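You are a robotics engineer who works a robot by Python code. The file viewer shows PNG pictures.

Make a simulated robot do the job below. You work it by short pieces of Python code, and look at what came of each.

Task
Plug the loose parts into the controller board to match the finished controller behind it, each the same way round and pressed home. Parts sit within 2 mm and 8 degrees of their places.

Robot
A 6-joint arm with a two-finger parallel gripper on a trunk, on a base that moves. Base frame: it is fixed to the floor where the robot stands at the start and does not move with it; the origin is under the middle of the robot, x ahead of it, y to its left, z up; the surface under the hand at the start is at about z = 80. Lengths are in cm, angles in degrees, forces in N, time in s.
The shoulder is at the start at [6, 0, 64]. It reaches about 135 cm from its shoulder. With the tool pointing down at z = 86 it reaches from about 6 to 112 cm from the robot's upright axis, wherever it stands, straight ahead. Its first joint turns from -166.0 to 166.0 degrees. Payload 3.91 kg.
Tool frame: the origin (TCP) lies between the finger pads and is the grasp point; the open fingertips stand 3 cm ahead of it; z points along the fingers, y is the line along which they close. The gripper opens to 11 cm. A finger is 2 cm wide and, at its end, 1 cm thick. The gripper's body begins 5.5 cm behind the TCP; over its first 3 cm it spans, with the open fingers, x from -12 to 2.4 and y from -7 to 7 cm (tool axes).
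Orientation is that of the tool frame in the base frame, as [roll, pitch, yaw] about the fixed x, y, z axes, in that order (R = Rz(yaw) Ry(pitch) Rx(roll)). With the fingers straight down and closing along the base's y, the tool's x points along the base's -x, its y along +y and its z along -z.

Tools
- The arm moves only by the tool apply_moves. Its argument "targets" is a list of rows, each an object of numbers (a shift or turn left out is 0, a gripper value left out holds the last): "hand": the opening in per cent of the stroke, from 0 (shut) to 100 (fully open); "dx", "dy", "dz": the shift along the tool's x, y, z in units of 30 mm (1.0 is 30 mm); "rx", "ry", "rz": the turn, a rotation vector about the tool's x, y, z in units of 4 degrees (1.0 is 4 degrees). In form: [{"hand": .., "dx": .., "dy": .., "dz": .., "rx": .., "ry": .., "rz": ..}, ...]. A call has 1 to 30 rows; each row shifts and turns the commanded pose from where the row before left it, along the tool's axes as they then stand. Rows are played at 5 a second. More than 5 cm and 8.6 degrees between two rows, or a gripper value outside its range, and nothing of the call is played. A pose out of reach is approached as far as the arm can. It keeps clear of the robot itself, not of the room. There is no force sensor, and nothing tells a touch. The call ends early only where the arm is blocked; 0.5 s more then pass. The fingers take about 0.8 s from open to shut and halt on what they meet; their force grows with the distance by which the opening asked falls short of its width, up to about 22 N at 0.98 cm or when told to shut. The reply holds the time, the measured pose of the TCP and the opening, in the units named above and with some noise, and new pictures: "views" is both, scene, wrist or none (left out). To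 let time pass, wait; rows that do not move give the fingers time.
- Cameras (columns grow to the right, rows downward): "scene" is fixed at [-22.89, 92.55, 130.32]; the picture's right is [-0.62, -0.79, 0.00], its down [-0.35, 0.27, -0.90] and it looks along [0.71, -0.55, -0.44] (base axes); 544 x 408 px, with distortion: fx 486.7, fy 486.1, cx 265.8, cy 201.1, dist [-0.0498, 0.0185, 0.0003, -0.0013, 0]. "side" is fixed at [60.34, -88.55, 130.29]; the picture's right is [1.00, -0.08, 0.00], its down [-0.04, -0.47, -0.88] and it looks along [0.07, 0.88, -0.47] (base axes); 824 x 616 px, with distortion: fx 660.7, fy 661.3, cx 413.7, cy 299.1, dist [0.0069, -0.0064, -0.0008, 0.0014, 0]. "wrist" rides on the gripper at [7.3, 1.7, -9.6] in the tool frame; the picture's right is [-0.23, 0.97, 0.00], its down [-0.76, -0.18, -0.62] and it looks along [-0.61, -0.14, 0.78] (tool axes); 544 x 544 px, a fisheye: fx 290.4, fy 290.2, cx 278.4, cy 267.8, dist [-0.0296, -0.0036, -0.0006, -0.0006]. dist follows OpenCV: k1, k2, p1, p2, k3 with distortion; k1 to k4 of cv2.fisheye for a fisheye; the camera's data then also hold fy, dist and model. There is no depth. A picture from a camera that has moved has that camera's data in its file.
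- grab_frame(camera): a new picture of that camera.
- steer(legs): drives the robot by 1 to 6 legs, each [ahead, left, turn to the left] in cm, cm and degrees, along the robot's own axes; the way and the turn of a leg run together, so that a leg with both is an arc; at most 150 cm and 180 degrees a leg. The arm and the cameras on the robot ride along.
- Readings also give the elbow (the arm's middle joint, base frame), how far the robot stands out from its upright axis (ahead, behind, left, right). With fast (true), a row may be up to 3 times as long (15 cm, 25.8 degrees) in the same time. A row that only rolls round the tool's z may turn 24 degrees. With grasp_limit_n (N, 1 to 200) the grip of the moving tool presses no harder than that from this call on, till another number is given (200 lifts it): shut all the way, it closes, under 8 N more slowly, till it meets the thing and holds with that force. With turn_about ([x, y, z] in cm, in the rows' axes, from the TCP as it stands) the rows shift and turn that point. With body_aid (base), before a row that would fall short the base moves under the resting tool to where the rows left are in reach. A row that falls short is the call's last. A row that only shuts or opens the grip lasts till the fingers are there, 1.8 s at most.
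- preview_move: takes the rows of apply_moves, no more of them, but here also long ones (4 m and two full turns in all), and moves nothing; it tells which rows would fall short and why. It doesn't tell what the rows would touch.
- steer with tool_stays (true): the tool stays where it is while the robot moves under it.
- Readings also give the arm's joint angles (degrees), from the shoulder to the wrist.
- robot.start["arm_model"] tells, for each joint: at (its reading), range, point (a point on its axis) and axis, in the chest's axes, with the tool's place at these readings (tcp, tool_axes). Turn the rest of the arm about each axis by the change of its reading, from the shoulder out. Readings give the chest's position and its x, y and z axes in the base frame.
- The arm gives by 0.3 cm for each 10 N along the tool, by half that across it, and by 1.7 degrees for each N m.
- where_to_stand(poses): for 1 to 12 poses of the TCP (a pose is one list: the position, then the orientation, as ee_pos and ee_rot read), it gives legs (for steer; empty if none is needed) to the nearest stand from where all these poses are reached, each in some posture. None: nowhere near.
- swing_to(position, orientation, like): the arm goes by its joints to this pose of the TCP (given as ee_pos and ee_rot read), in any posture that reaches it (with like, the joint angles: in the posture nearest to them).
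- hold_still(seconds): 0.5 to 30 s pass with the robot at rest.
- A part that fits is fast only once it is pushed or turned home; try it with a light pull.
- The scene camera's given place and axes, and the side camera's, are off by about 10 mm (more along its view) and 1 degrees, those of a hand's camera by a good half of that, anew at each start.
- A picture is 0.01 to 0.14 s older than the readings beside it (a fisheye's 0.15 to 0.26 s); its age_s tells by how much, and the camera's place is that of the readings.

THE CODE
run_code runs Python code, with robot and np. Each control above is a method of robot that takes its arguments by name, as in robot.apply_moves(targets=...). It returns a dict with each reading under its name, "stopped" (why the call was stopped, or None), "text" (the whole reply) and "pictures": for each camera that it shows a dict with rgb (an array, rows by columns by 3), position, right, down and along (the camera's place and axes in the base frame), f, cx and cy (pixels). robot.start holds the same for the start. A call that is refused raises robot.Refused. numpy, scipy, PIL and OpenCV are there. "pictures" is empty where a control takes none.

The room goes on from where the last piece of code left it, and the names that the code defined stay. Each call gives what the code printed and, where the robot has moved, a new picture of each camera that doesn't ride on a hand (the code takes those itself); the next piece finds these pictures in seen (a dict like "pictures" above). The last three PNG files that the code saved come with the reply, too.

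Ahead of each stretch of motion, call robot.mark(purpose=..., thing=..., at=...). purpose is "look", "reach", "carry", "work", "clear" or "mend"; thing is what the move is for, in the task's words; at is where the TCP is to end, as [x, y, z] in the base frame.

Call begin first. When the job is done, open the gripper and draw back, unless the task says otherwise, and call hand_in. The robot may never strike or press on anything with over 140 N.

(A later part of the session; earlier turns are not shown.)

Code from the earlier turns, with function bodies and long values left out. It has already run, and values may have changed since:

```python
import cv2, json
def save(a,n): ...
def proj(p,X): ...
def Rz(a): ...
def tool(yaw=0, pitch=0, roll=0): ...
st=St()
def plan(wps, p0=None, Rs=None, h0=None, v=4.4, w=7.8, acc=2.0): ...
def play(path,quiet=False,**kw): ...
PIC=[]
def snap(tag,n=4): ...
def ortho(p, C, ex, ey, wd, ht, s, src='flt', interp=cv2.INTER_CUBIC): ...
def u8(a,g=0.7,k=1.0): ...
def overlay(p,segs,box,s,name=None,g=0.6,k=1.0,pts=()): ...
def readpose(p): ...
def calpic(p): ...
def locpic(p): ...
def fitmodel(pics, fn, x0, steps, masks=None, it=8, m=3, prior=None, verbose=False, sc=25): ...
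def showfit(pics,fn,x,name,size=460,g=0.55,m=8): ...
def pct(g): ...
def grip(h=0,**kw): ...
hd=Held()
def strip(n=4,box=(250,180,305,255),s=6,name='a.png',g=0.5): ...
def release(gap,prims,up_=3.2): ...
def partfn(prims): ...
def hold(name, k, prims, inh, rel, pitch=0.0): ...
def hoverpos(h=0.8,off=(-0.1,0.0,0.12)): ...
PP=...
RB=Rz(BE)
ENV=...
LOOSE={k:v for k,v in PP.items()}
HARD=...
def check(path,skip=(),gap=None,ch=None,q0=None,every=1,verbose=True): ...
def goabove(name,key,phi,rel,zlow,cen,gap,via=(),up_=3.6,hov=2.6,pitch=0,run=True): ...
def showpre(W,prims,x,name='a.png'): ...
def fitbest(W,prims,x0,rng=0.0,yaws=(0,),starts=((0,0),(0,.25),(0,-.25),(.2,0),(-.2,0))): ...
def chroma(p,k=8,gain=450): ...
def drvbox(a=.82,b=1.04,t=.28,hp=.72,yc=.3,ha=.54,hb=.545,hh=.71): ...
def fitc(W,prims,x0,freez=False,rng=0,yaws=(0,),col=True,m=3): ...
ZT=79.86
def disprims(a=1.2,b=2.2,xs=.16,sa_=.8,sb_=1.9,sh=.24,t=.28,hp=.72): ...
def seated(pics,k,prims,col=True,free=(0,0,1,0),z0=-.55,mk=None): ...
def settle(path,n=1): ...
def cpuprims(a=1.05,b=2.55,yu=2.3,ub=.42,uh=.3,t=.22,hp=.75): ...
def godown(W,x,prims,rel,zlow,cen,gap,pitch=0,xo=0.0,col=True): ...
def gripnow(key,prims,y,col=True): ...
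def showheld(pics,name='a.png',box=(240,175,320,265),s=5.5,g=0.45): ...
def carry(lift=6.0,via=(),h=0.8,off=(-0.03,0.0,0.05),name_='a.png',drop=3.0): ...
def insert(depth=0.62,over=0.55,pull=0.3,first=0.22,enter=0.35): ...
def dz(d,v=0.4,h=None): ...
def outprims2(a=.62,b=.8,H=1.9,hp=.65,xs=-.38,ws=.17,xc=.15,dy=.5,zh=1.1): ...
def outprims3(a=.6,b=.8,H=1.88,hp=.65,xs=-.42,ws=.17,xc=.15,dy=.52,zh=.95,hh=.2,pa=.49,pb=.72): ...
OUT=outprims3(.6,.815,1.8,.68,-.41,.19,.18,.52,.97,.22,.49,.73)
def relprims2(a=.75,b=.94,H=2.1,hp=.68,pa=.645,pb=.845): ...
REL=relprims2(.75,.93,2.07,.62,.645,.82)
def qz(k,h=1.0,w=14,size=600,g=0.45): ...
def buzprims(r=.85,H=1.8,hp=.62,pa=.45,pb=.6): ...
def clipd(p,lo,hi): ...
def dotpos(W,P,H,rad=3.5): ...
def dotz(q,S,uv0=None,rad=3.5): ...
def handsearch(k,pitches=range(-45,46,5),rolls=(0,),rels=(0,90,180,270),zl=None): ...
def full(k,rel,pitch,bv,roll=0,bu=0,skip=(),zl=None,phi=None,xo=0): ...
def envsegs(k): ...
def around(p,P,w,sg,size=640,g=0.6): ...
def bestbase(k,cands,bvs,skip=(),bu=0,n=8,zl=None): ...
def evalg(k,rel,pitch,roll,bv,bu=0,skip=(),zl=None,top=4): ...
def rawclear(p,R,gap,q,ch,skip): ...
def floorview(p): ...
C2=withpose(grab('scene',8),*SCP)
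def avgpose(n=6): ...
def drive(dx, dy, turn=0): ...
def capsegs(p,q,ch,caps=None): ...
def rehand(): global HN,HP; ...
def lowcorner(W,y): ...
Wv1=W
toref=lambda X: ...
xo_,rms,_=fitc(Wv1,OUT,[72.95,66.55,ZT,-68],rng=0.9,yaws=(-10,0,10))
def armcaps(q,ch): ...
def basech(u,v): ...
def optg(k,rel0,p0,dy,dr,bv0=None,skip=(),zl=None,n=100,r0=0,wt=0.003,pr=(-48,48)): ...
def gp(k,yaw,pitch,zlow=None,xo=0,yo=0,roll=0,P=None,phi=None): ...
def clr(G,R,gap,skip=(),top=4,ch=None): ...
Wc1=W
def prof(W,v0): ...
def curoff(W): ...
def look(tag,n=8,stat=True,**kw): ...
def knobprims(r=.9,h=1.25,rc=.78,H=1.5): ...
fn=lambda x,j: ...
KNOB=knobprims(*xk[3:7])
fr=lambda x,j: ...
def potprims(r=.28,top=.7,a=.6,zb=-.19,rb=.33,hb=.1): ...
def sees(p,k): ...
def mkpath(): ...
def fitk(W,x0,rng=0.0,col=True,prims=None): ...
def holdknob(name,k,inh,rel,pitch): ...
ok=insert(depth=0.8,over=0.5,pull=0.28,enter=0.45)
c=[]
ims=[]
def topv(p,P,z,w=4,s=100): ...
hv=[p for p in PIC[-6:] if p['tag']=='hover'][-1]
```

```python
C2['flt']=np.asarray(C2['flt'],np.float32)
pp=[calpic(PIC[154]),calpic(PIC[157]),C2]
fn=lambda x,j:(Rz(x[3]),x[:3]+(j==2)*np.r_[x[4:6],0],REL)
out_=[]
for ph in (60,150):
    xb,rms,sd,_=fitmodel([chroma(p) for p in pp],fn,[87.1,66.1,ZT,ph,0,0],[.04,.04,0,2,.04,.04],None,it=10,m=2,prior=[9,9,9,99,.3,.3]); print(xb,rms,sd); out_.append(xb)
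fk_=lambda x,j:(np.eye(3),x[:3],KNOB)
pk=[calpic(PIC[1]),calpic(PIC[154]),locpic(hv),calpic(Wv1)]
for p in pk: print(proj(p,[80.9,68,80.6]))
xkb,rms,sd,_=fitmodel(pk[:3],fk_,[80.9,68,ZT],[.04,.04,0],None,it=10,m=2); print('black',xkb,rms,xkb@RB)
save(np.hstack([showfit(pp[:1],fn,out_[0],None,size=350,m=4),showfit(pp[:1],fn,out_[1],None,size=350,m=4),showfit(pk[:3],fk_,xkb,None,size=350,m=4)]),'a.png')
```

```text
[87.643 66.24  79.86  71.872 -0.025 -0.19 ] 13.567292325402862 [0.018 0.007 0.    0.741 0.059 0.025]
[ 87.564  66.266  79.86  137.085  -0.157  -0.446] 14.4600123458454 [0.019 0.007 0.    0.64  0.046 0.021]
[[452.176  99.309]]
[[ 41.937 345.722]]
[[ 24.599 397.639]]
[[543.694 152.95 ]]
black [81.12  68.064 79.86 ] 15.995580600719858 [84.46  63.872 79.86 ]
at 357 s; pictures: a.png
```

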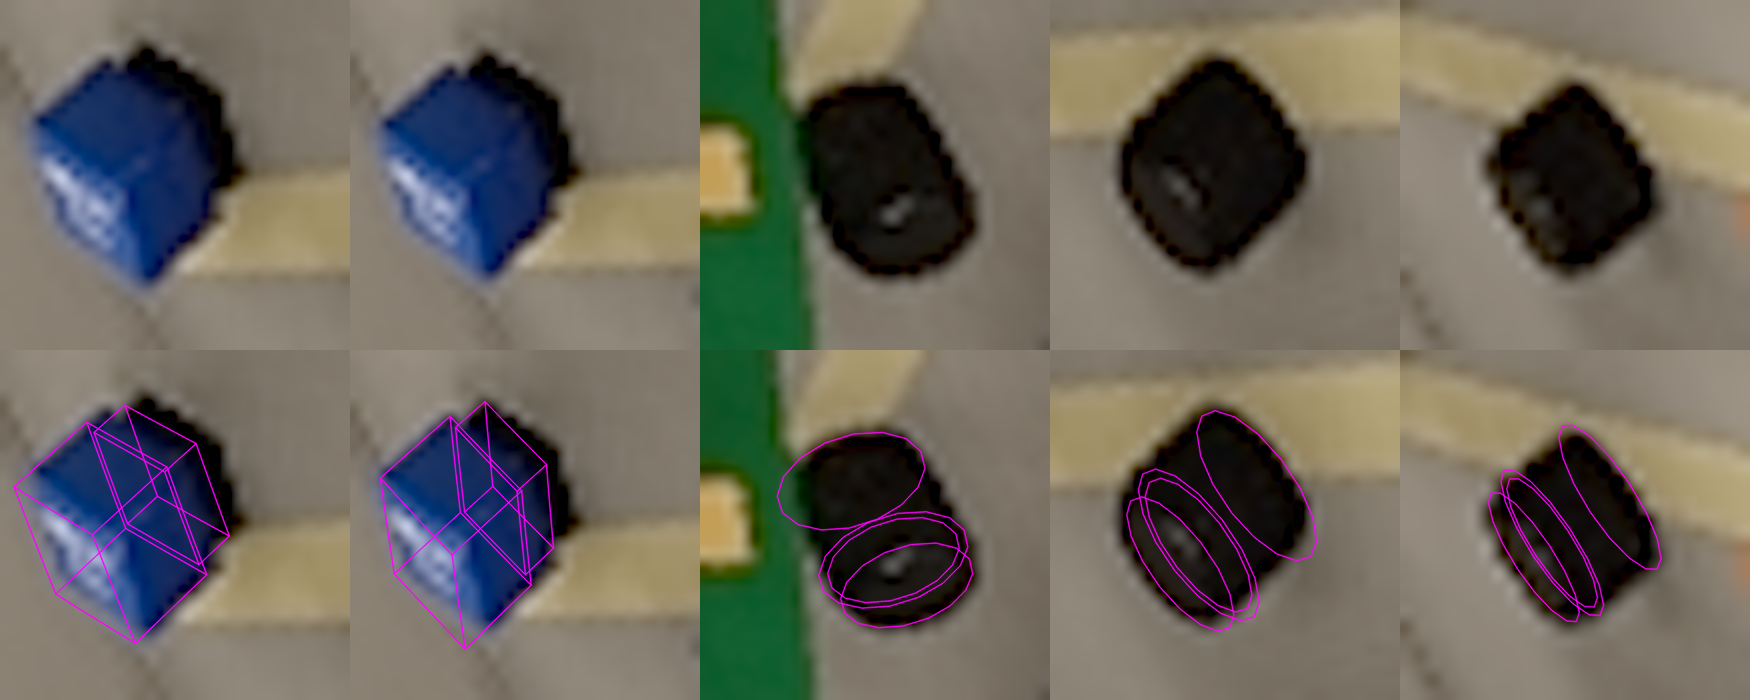

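```python
HARD['blueB']=(np.array([87.3,66.2]),86,0.95,(0,0),3.0); LOOSE['blueB']=PP['blueB']=(87.3,66.2)
HARD['blackknob']=(np.array([81.1,68.05]),0,0.3,(0,0),2.8); LOOSE['blackknob']=PP['blackknob']=(81.1,68.05)
for yaw,pitch,yo in ((-92,-10,0),(-92,-10,-1),(-92,-12,-1.5),(-100,-10,0),(-100,-10,-0.7),(-105,-10,0),(-108,-8,0)):
    G,R=gp('blueB',yaw,pitch,yo=yo); print(yaw,pitch,yo,clr(G,R,3+2*abs(yo),('blueB',))[:2])
Gb,Rb_=gp('blueB',-92,-11,yo=-0.8)
KNOBI=[('box',[0,0,.55],[.85,.85,.75])]
def mkpath():
    return plan([dict(p=st.cp+[0,0,3.6],v=2.0),dict(p=[47,55,95],R=tool(40,-20),r=.6),dict(p=[58,59,100.5],R=tool(-45,-14),r=.6),dict(p=[76,62,101.5],R=tool(-90,-12),r=.5),dict(p=[Gb[0]-0.5,Gb[1]-1,99],R=Rb_,r=.4,v=3,h=pct(4.6)),dict(p=Gb+[0,0,7],v=2.0)])
c,_=check(mkpath(),skip=('blueB',))
```

```text
-92 -10 0 ([(1.1, 'rail', 'wall'), (1.5, 'body', 'stand'), (1.6, 'fore', 'panel'), (2.5, 'finger', 'blackknob')], array([11., 30.,  0., 75., 10., 77., 78.]))
-92 -10 -1 ([(0.6, 'finger', 'blackknob'), (1.3, 'body', 'stand'), (1.6, 'fore', 'panel'), (2.1, 'rail', 'wall')], array([11., 29.,  0., 77., 10., 77., 78.]))
-92 -12 -1.5 ([(-0.3, 'finger', 'blackknob'), (0.8, 'body', 'stand'), (2.2, 'fore', 'panel'), (2.6, 'rail', 'wall')], array([12., 28.,  0., 77., 12., 77., 76.]))
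-100 -10 0 ([(0.9, 'brown', 'stand'), (1.1, 'rail', 'wall'), (1.5, 'fore', 'panel'), (2.6, 'finger', 'blackknob')], array([11., 29.,  0., 76., 10., 76., 85.]))
-100 -10 -0.7 ([(0.2, 'brown', 'stand'), (1.2, 'finger', 'blackknob'), (1.6, 'fore', 'panel'), (1.8, 'rail', 'wall')], array([11., 28.,  0., 77., 10., 75., 85.]))
-105 -10 0 ([(-0.2, 'brown', 'stand'), (1.2, 'rail', 'wall'), (1.5, 'fore', 'panel'), (2.7, 'finger', 'blackknob')], array([11., 29.,  0., 76., 10., 75., 90.]))
-108 -8 0 ([(-0.7, 'brown', 'stand'), (1.0, 'fore', 'panel'), (1.1, 'camera', 'wall'), (2.7, 'brown', 'refparts')], array([11., 28.,  0., 77.,  8., 74., 94.]))
rows 35 clear [(1.9, 34, 'rail', 'wall'), (2.0, 32, 'brown', 'stand'), (2.2, 0, 'brown', 'board'), (3.6, 26, 'finger', 'stand')] q end [12. 28.  0. 70. 11. 84. 78.] q6 min 55.0
at 357 s; pictures: none, as the robot has not moved
```

```python
release(2.6,KNOBI)
robot.mark(purpose='reach',thing='blue relay',at=Gb.tolist())
play(settle(mkpath())); W=snap('pre',14); Wr1=W
x,rms,_=fitc(W,REL,[87.3,66.2,ZT,60],rng=0.8,yaws=(-15,0,15,75,90,105)); print(x,rms)
q=calpic(W); sg=envsegs('stand')+envsegs('standbase')+envsegs('panel')+envsegs('panelgus')+envsegs('panelfoot')+[(RB@[95.3,v,ZT],RB@[95.3,v+10,ZT],(255,255,0)) for v in range(30,110,10)]
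save(np.hstack([showfit([q],partfn(REL),x,None,size=490,m=10),cv2.resize(overlay(q,sg,(0,0,544,544),1.8,g=0.5),(980,980))]),'a.png')
```

```text
t 365.7 p [86.61 65.6  90.73] err [ 0.129 -0.056 -0.216] rot err [-0.296  0.109  0.019] gap 4.61 q [11.6, 27.7, 0.0, 70.3, 10.6, 83.9, 78.5]
[86.557 66.012 79.86  65.464] 19.1853640036516
at 366 s; pictures: scene, side, a.png
```

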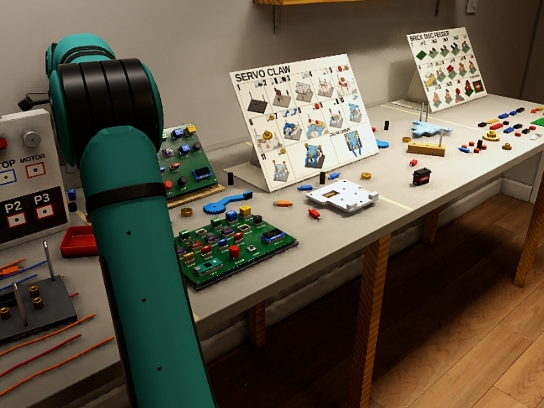

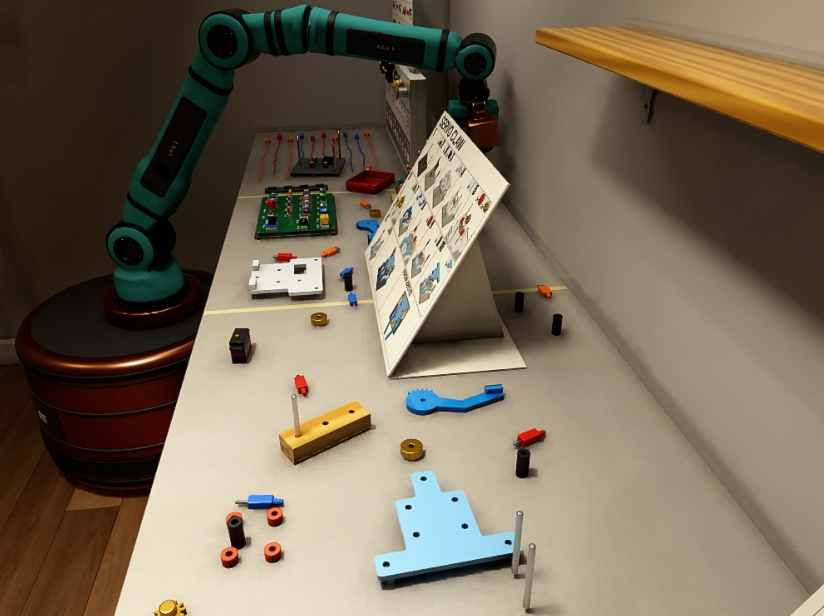

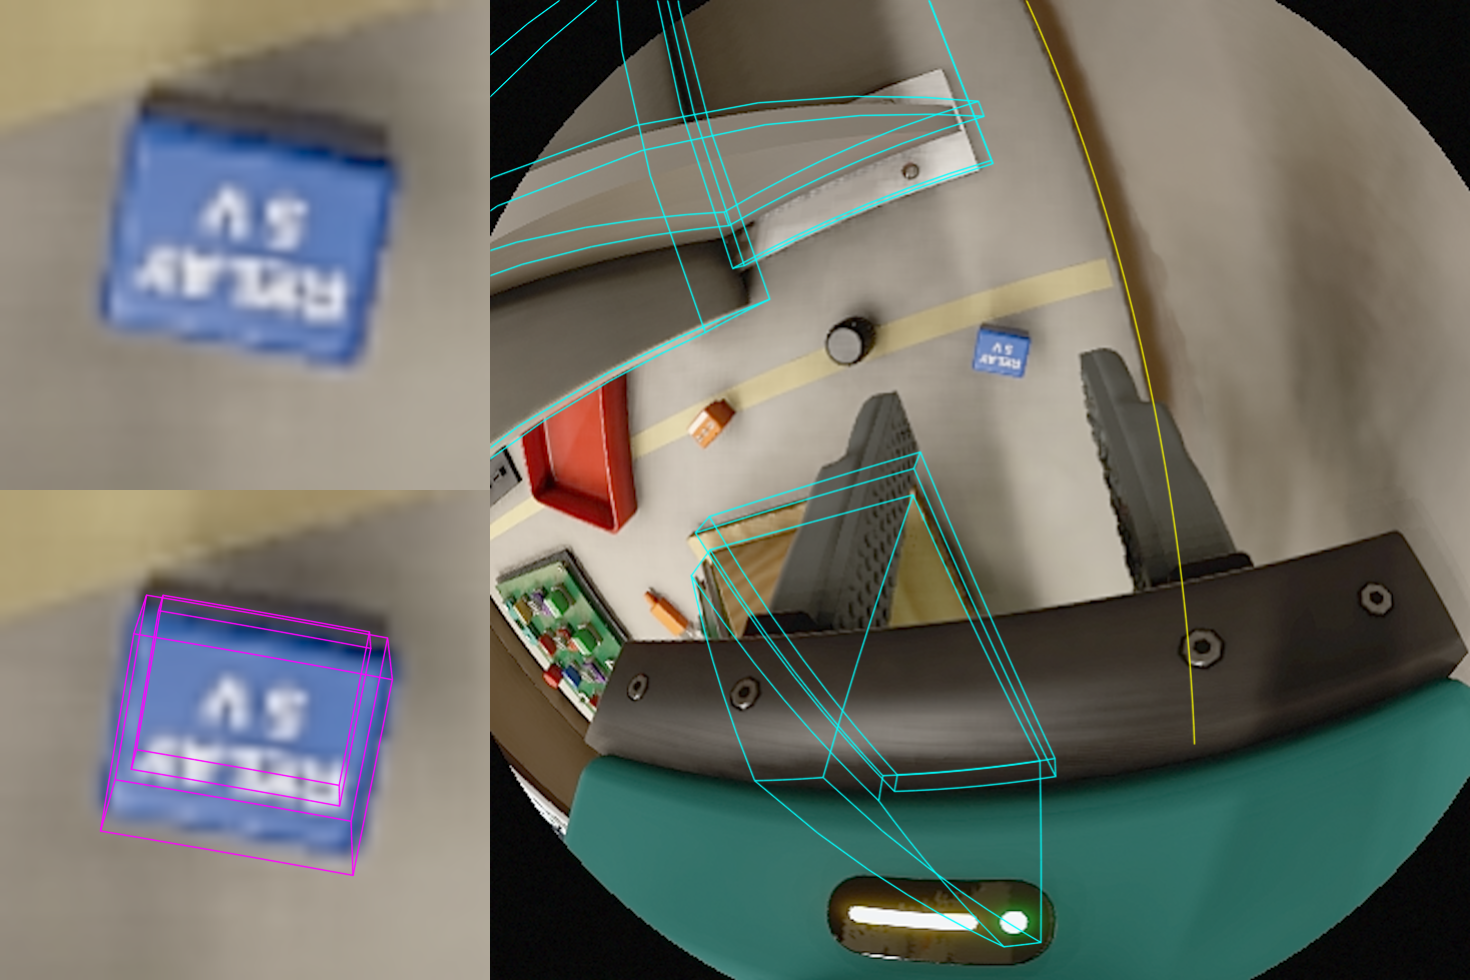

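```python
ENV['stand']=([(70.8,80),(72.5,80),(83.0,92.6),(82.7,93.9),(81.5,94.8),(70.9,82.5)],32.6,56.15)
ENV['standgR']=([(70.8,80),(83.8,80),(83.8,94.6),(81.5,94.8),(70.9,82.5)],32.6,34.5)
ENV['standgL']=([(70.8,80),(83.8,80),(83.8,94.6),(81.5,94.8),(70.9,82.5)],54.2,56.15)
save(overlay(calpic(Wc1),envsegs('stand')+envsegs('standgR')+envsegs('standgL'),(0,0,300,380),2.6,g=0.45),'a.png')
xr_,rms,_=fitc(Wr1,REL,[86.6,66.1,ZT,-114.5]); print(xr_,rms)
xkb,rms=fitk(Wr1,[81.1,68.05,ZT,0],0.6,col=False); print('black',xkb,xkb[:3]@RB,rms)
xo2,rms,_=fitc(Wr1,OUT,xo_,rng=0.4); print('orange',xo2,rms)
save(np.hstack([showfit([calpic(Wr1)],partfn(p),x_,None,size=400,m=6) for p,x_ in ((REL,xr_),(KNOB,xkb),(OUT,xo2))]),'b.png')
HARD['blueB']=(xr_[:2].copy(),xr_[3],0.95,(0,0),3.0); LOOSE['blueB']=tuple(xr_[:2])
for yaw in (-100,-105,-110,-114):
  for yo in (0,0.4,0.8):
    best=max([(clr(*gp('blueB',yaw,p,yo=yo),2.9+2*abs(yo),('blueB',),top=4)[0],p) for p in (-8,-10,-12,-15)],key=lambda r:r[0][0][0]); print(yaw,yo,best)
```

```text
[  86.566   66.02    79.86  -113.396] 19.419472658362295
black [81.726 68.444 79.86   0.   ] [85.084 64.222 79.86 ] 23.206835146051297
orange [ 72.817  66.662  79.86  -66.963] 10.139664896490094
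-100 0 ([(1.3, 'body', 'standgL'), (1.3, 'brown', 'stand'), (1.9, 'rail', 'wall'), (2.0, 'finger', 'blackknob')], -12)
-100 0.4 ([(1.5, 'brown', 'stand'), (1.5, 'rail', 'wall'), (1.8, 'body', 'standgL'), (1.8, 'fore', 'panel')], -10)
-100 0.8 ([(1.1, 'rail', 'wall'), (1.8, 'body', 'standgL'), (1.8, 'brown', 'stand'), (1.8, 'fore', 'panel')], -10)
-105 0 ([(0.7, 'brown', 'stand'), (1.1, 'body', 'standgL'), (2.1, 'finger', 'blackknob'), (2.1, 'rail', 'wall')], -15)
-105 0.4 ([(1.0, 'brown', 'stand'), (1.1, 'body', 'standgL'), (1.8, 'rail', 'wall'), (2.1, 'finger', 'blackknob')], -15)
-105 0.8 ([(1.0, 'brown', 'stand'), (1.2, 'rail', 'wall'), (1.6, 'brown', 'standgL'), (2.1, 'finger', 'blackknob')], -12)
-110 0 ([(-0.3, 'bracket', 'stand'), (0.5, 'brown', 'standgL'), (1.7, 'bracket', 'refparts'), (2.1, 'finger', 'blackknob')], -15)
-110 0.4 ([(0.1, 'bracket', 'stand'), (0.7, 'brown', 'standgL'), (1.9, 'camera', 'wall'), (2.1, 'bracket', 'refparts')], -15)
-110 0.8 ([(0.4, 'bracket', 'stand'), (0.9, 'brown', 'standgL'), (1.5, 'camera', 'wall'), (2.1, 'finger', 'blackknob')], -15)
-114 0 ([(-1.1, 'brown', 'stand'), (-0.2, 'brown', 'standgL'), (1.2, 'bracket', 'refparts'), (1.6, 'camera', 'wall')], -12)
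-114 0.4 ([(-0.8, 'brown', 'stand'), (-0.0, 'brown', 'standgL'), (1.3, 'camera', 'wall'), (1.6, 'bracket', 'refparts')], -12)
-114 0.8 ([(-0.5, 'brown', 'stand'), (0.2, 'brown', 'standgL'), (0.9, 'camera', 'wall'), (1.9, 'bracket', 'refparts')], -12)
at 366 s; pictures: a.png, b.png
```

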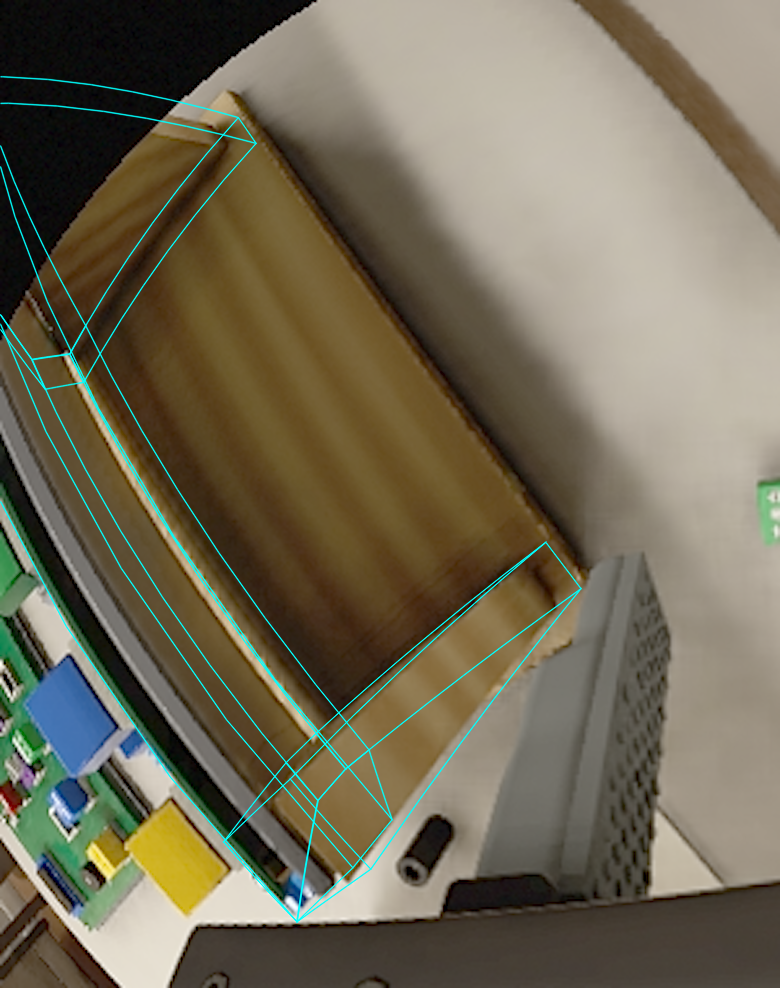

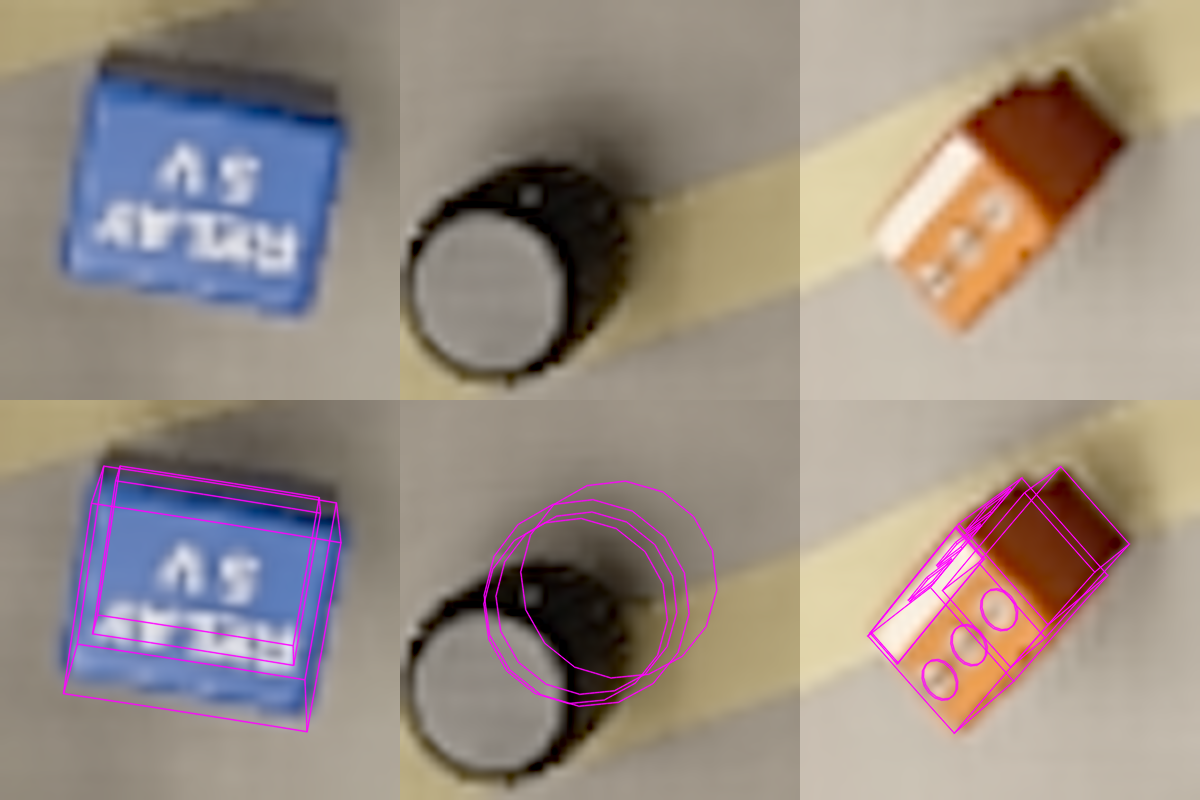

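```python
Pr=np.array([86.61,66.12]); op,orr=curoff(Wr1)
G,R=gp('blueB',-101,-11,zlow=.95,yo=0.6,P=Pr,xo=-0.1)
path=plan([dict(p=G-0.6*op*[1,1,0]+[0,0,3.0],R=R,h=pct(4.2),v=1.3,r=.4),dict(p=G-0.6*op*[1,1,0],v=0.9)],acc=1.5); c,_=check(path,skip=('blueB',)); assert c>1.0
play(settle(path),quiet=True)
W=snap('at',12); Wr2=W; y,rms,_=fitc(W,REL,[*Pr,ZT,-113.4],rng=0.3); tp,tR=readpose(W); print(y,tR.T@(y[:3]-tp),curoff(W)); print(lowcorner(W,y)); print(clr(tp,tR,4.2,('blueB',)))
showpre(W,REL,y)
```

```text
rows 8 clear [(1.3, 4, 'rail', 'wall'), (1.3, 5, 'brown', 'stand'), (2.4, 0, 'rail', 'standgL')] q end [12. 29.  0. 76. 11. 75. 86.] q6 min 75.0 
[  86.588   65.945   79.86  -112.372] [-0.427 -0.734  3.71 ] (array([ 0.23 , -0.001, -0.362]), array([-0.282,  0.162, -0.002]))
[[ 0.537  0.857  0.59 ]
 [-1.39   0.471  0.961]]
([(1.1, 'rail', 'wall'), (1.7, 'fore', 'panel'), (1.8, 'brown', 'stand'), (1.9, 'body', 'standgL')], array([12., 29.,  0., 76., 11., 75., 86.]), np.float64(0.0))
at 368 s; pictures: scene, side, a.png
```

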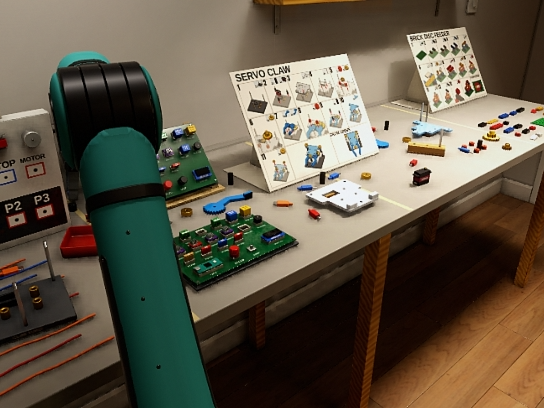

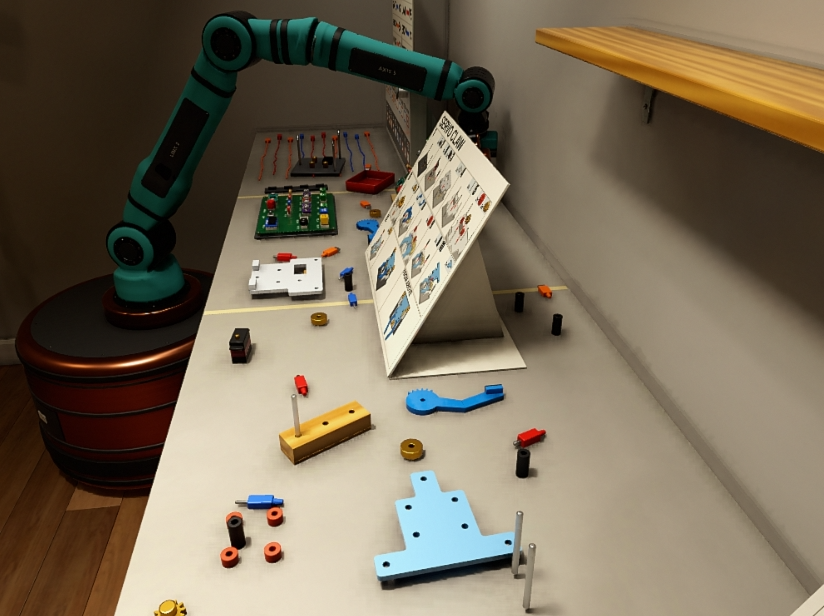

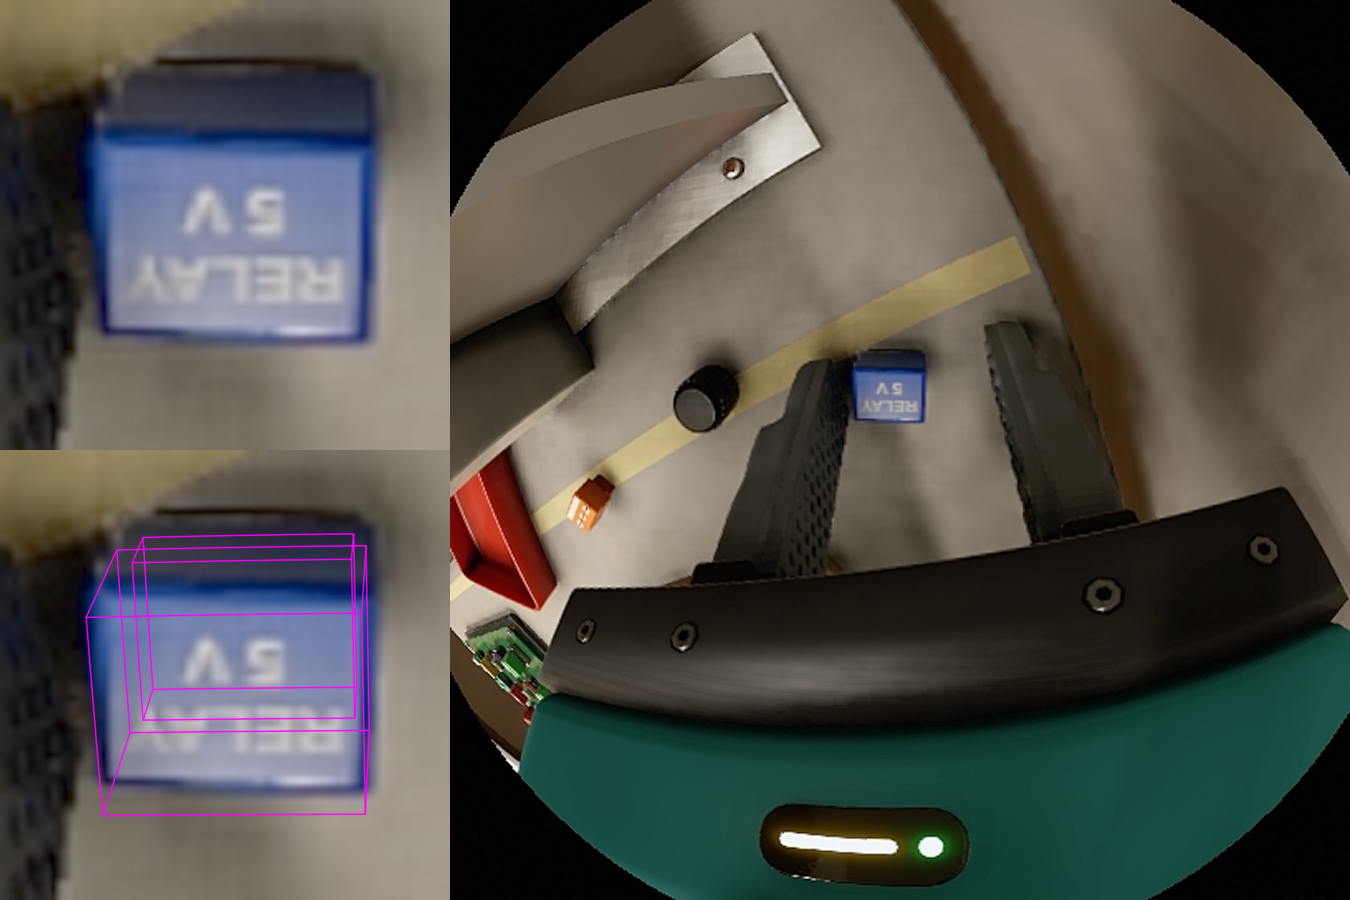

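```python
gaps=[3.7,3.2,2.75,2.35,2.0,2.0,2.0]
play([(st.cp.copy(),st.cR.copy(),pct(g)) for g in gaps],quiet=True)
W=snap('slid',12); Wr3=W; tp,tR=readpose(W); P0=tp+tR@[-0.25,-0.05,3.7]
def fitrel(W,x0):
    a,r1,_=fitc(W,REL,x0,col=True); b,r2,_=fitc(W,REL,x0,col=False); return a,b
a,b=fitrel(W,[P0[0],P0[1],ZT,-102]); print(a,b,tR.T@(a[:3]-tp),tR.T@(b[:3]-tp),st.last['finger_gap'])
save(np.hstack([showfit([calpic(W)],partfn(REL),v,None,size=500,m=12) for v in (a,b)]),'a.png')
```

```text
[  87.184   65.792   79.86  -100.803] [  87.213   65.992   79.86  -102.807] [-0.423 -0.121  3.695] [-0.224 -0.131  3.732] 2.01
at 370 s; pictures: scene, side, a.png
```

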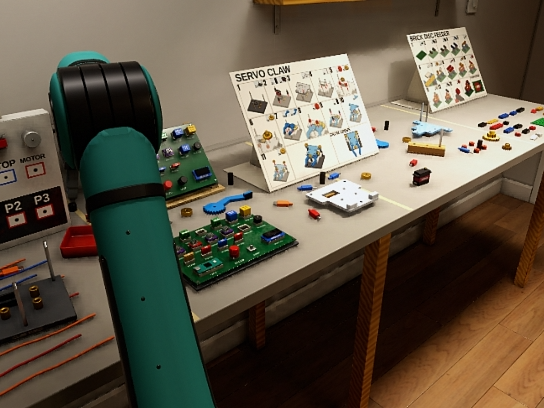

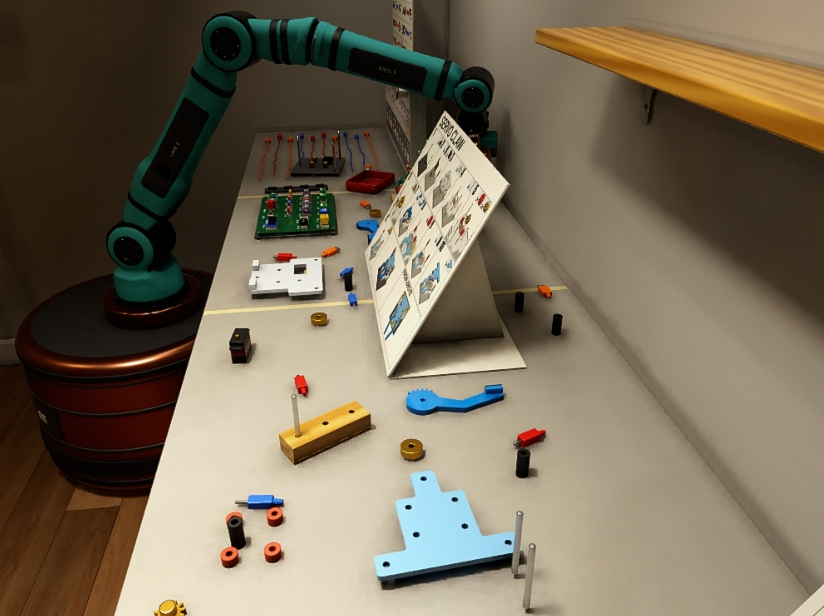

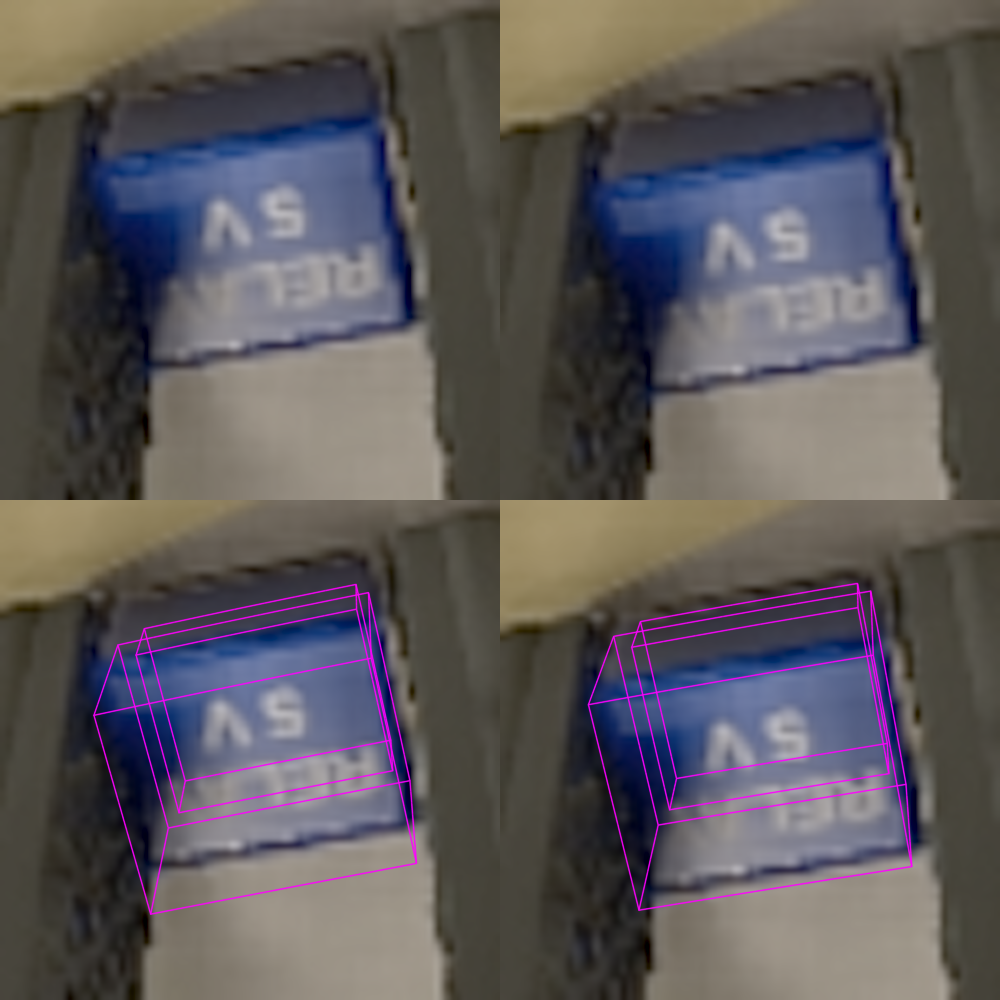

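```python
p0=st.cp.copy()
play([(p0,st.cR.copy(),pct(2.4)),(p0+[-0.03,0,0.12],st.cR.copy(),pct(2.4)),(p0+[-0.08,0,0.33],st.cR.copy(),pct(2.4)),(p0+[-0.08,0,0.33],st.cR.copy(),pct(2.4))],quiet=True)
W=snap('at',12); Wr4=W; tp,tR=readpose(W); y=np.array([87.24,66.13,ZT,-102]); lc=lowcorner(W,y); print(lc,curoff(W))
if 0.82<lc[0,2]<1.25:
    grip(0); Wr5=snap('gripped',14); LOOSE.pop('blueB')
    save(np.hstack([showfit([calpic(w)],partfn(REL),y,None,size=500,m=12) for w in (Wr4,Wr5)]),'a.png')
```

```text
[[ 0.965  0.151  1.013]
 [-1.     0.114  1.383]] (array([ 0.315,  0.034, -0.27 ]), array([-0.337,  0.083,  0.063]))
t 372.1 p [87.28 65.52 84.02] err [ 0.326 -0.021 -0.256] rot err [-0.178  0.135  0.019] gap 1.83 q [11.6, 28.4, 0.0, 76.1, 11.0, 75.8, 86.0]
at 372 s; pictures: scene, side, a.png
```

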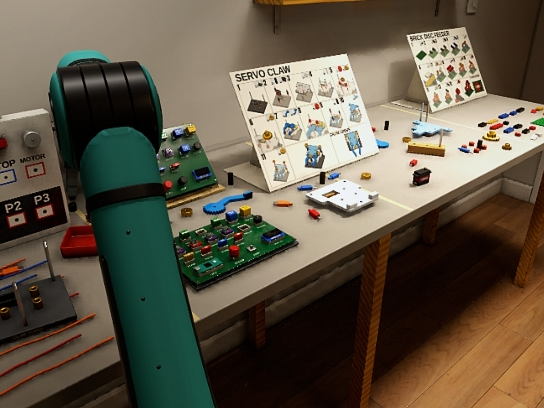

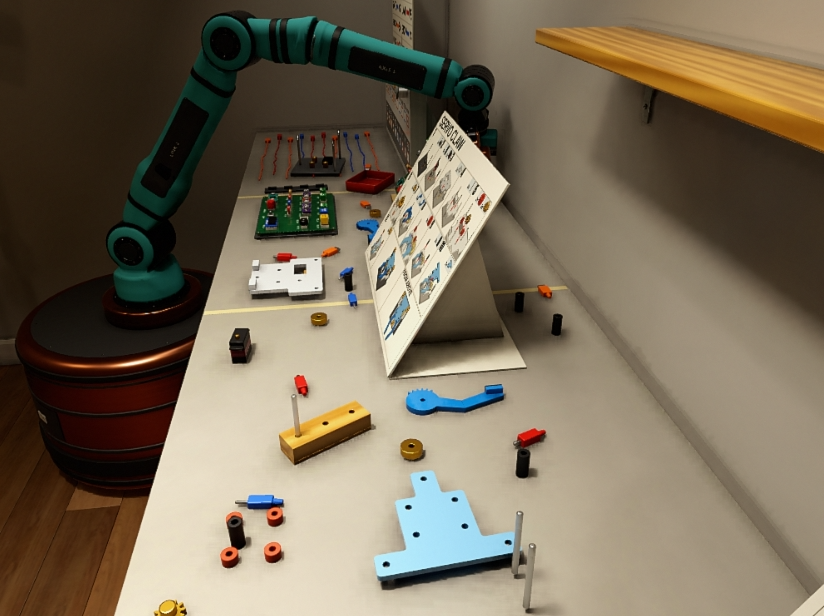

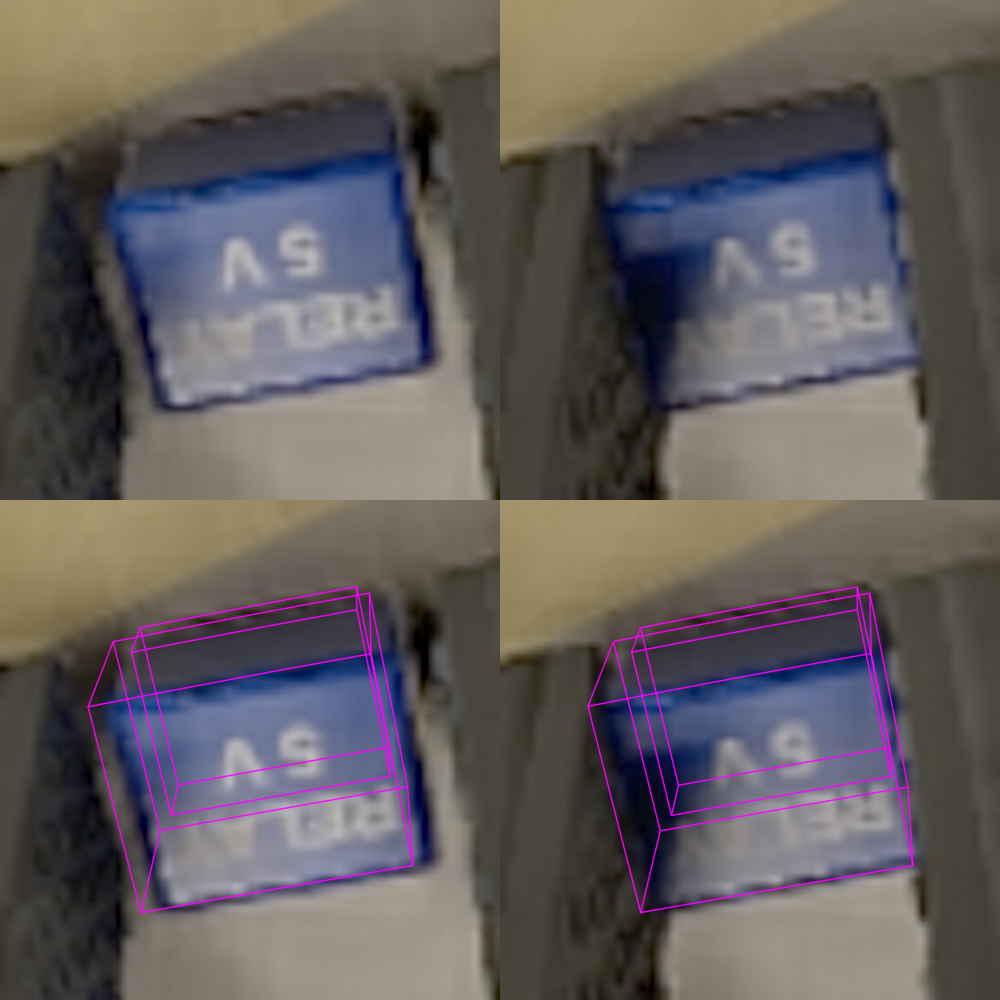

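```python
tp,tR=readpose(Wr5); inh=tR.T@(y[:3]-tp); print(inh)
hold('blue relay','REL3',REL,[inh[0]+0.02,0,inh[2]],0,-11)
H=hoverpos(0.75,(0.2,0.12,-0.15)); p0=st.cp.copy()
path=plan([dict(p=p0+[0,0,1.2],v=1.1,r=0),dict(p=p0+[-0.1,0,7],v=1.7,r=.3),dict(p=[86.2,64.8,99.5],R=tool(-95,-11),v=2.6,r=.4),dict(p=[76,62,102.5],R=tool(-88,-11),r=.5,v=3.6),dict(p=[58,54,99],R=tool(-45,-11),r=.6),dict(p=H+[0,0.5,3.6],R=hd.Rdes),dict(p=H,v=1.5)])
c,_=check(path,gap=1.8); assert c>1.0
robot.mark(purpose='carry',thing=hd.name,at=(H-[0,0,1.35]).tolist())
play(settle(path)); W=look('hover',rng=1.2); showheld([Wr4,Wr5,W],'a.png')
```

```text
[-0.233 -0.128  4.165]
rows 27 clear [(1.2, 0, 'brown', 'stand'), (1.4, 0, 'rail', 'wall'), (4.2, 9, 'finger', 'standgL'), (4.3, 10, 'finger', 'stand')] q end [ 35.   5.   0. 107.  -7.  77. -36.] q6 min 76.0 
t 378.0 p [48.74 43.93 86.7 ] err [ 0.084  0.167 -0.057] rot err [-0.201  0.09   0.089] gap 1.83 q [34.6, 4.8, 0.0, 106.6, -7.1, 77.1, -36.2]
locate hover socks 1 labels 15 coarse [-0.097 -0.055] rms 0.058 tool-read [ 0.137  0.053 -0.006] [0.001 0.031 0.201]
   plug-socket (board axes) [0.037 0.115 0.737] rot [-0.193  0.132  0.334] actual-cmd [ 0.24   0.254 -0.165]
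at 378 s; pictures: scene, side, a.png
```

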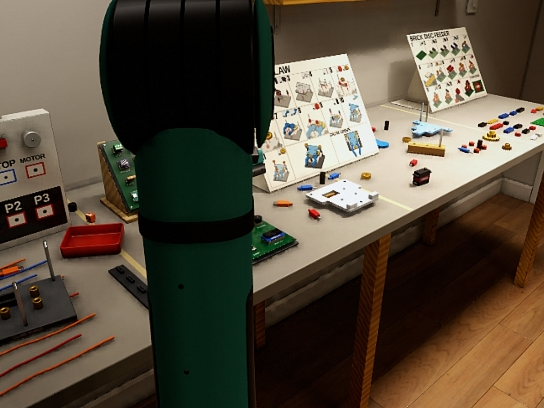

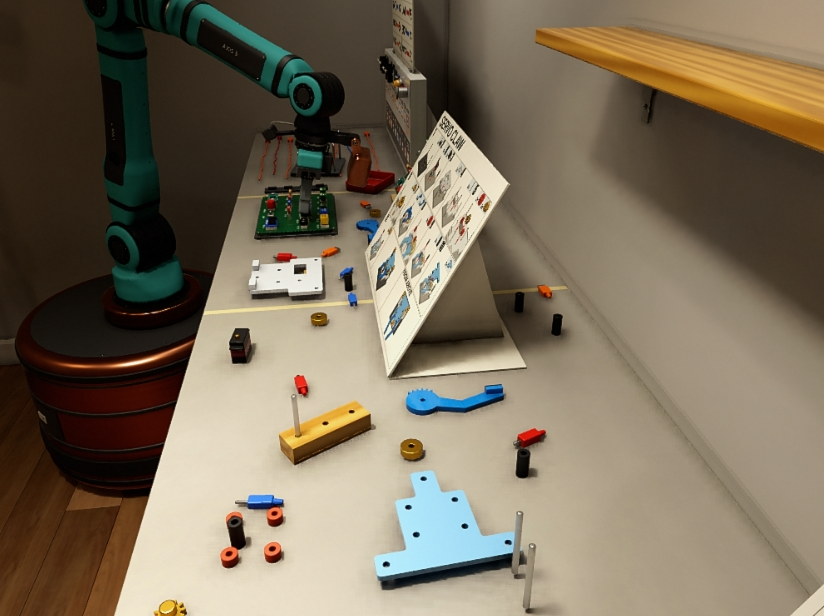

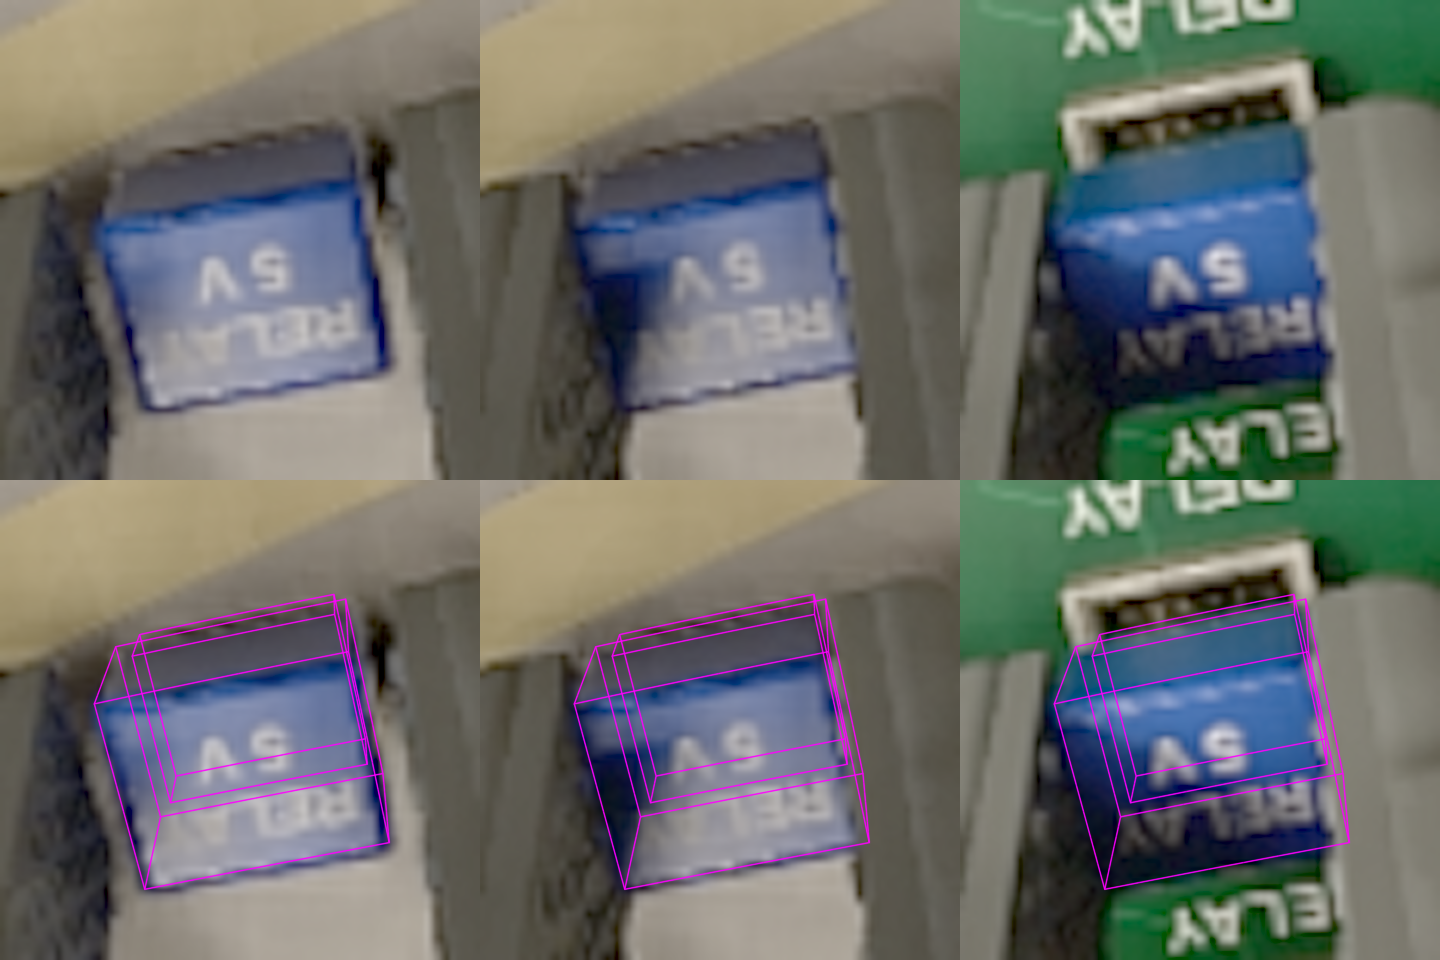

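```python
hd.plug[0]-=0.01
ok=insert(pull=0.3,over=0.55); print(ok)
strip(5,box=(243,185,313,263),s=4.6)
```

```text
plug-socket (board axes) [ 0.048 -0.201  0.251] rot [-0.09   0.145 -0.21 ] actual-cmd [ 0.308  0.06  -0.136]
   plug-socket (board axes) [-0.079 -0.089  0.026] rot [-0.096  0.173 -0.208] actual-cmd [ 0.236 -0.033 -0.23 ]
   plug-socket (board axes) [-0.104  0.053 -0.116] rot [-0.246  0.101 -0.185] actual-cmd [0.139 0.045 0.004]
   plug-socket (board axes) [-0.024  0.039 -0.23 ] rot [-0.261  0.234 -0.17 ] actual-cmd [ 0.102  0.094 -0.111]
   plug-socket (board axes) [-0.011  0.013 -0.558] rot [-0.311  0.346 -0.177] actual-cmd [0.124 0.072 0.38 ]
   plug-socket (board axes) [-0.014  0.01  -0.551] rot [-0.211  0.418 -0.184] actual-cmd [ 0.126  0.061 -0.523]
pressed to -0.558 force 20 N; after pull -0.551 pull 10 N
True
at 383 s; pictures: scene, side, a.png
```

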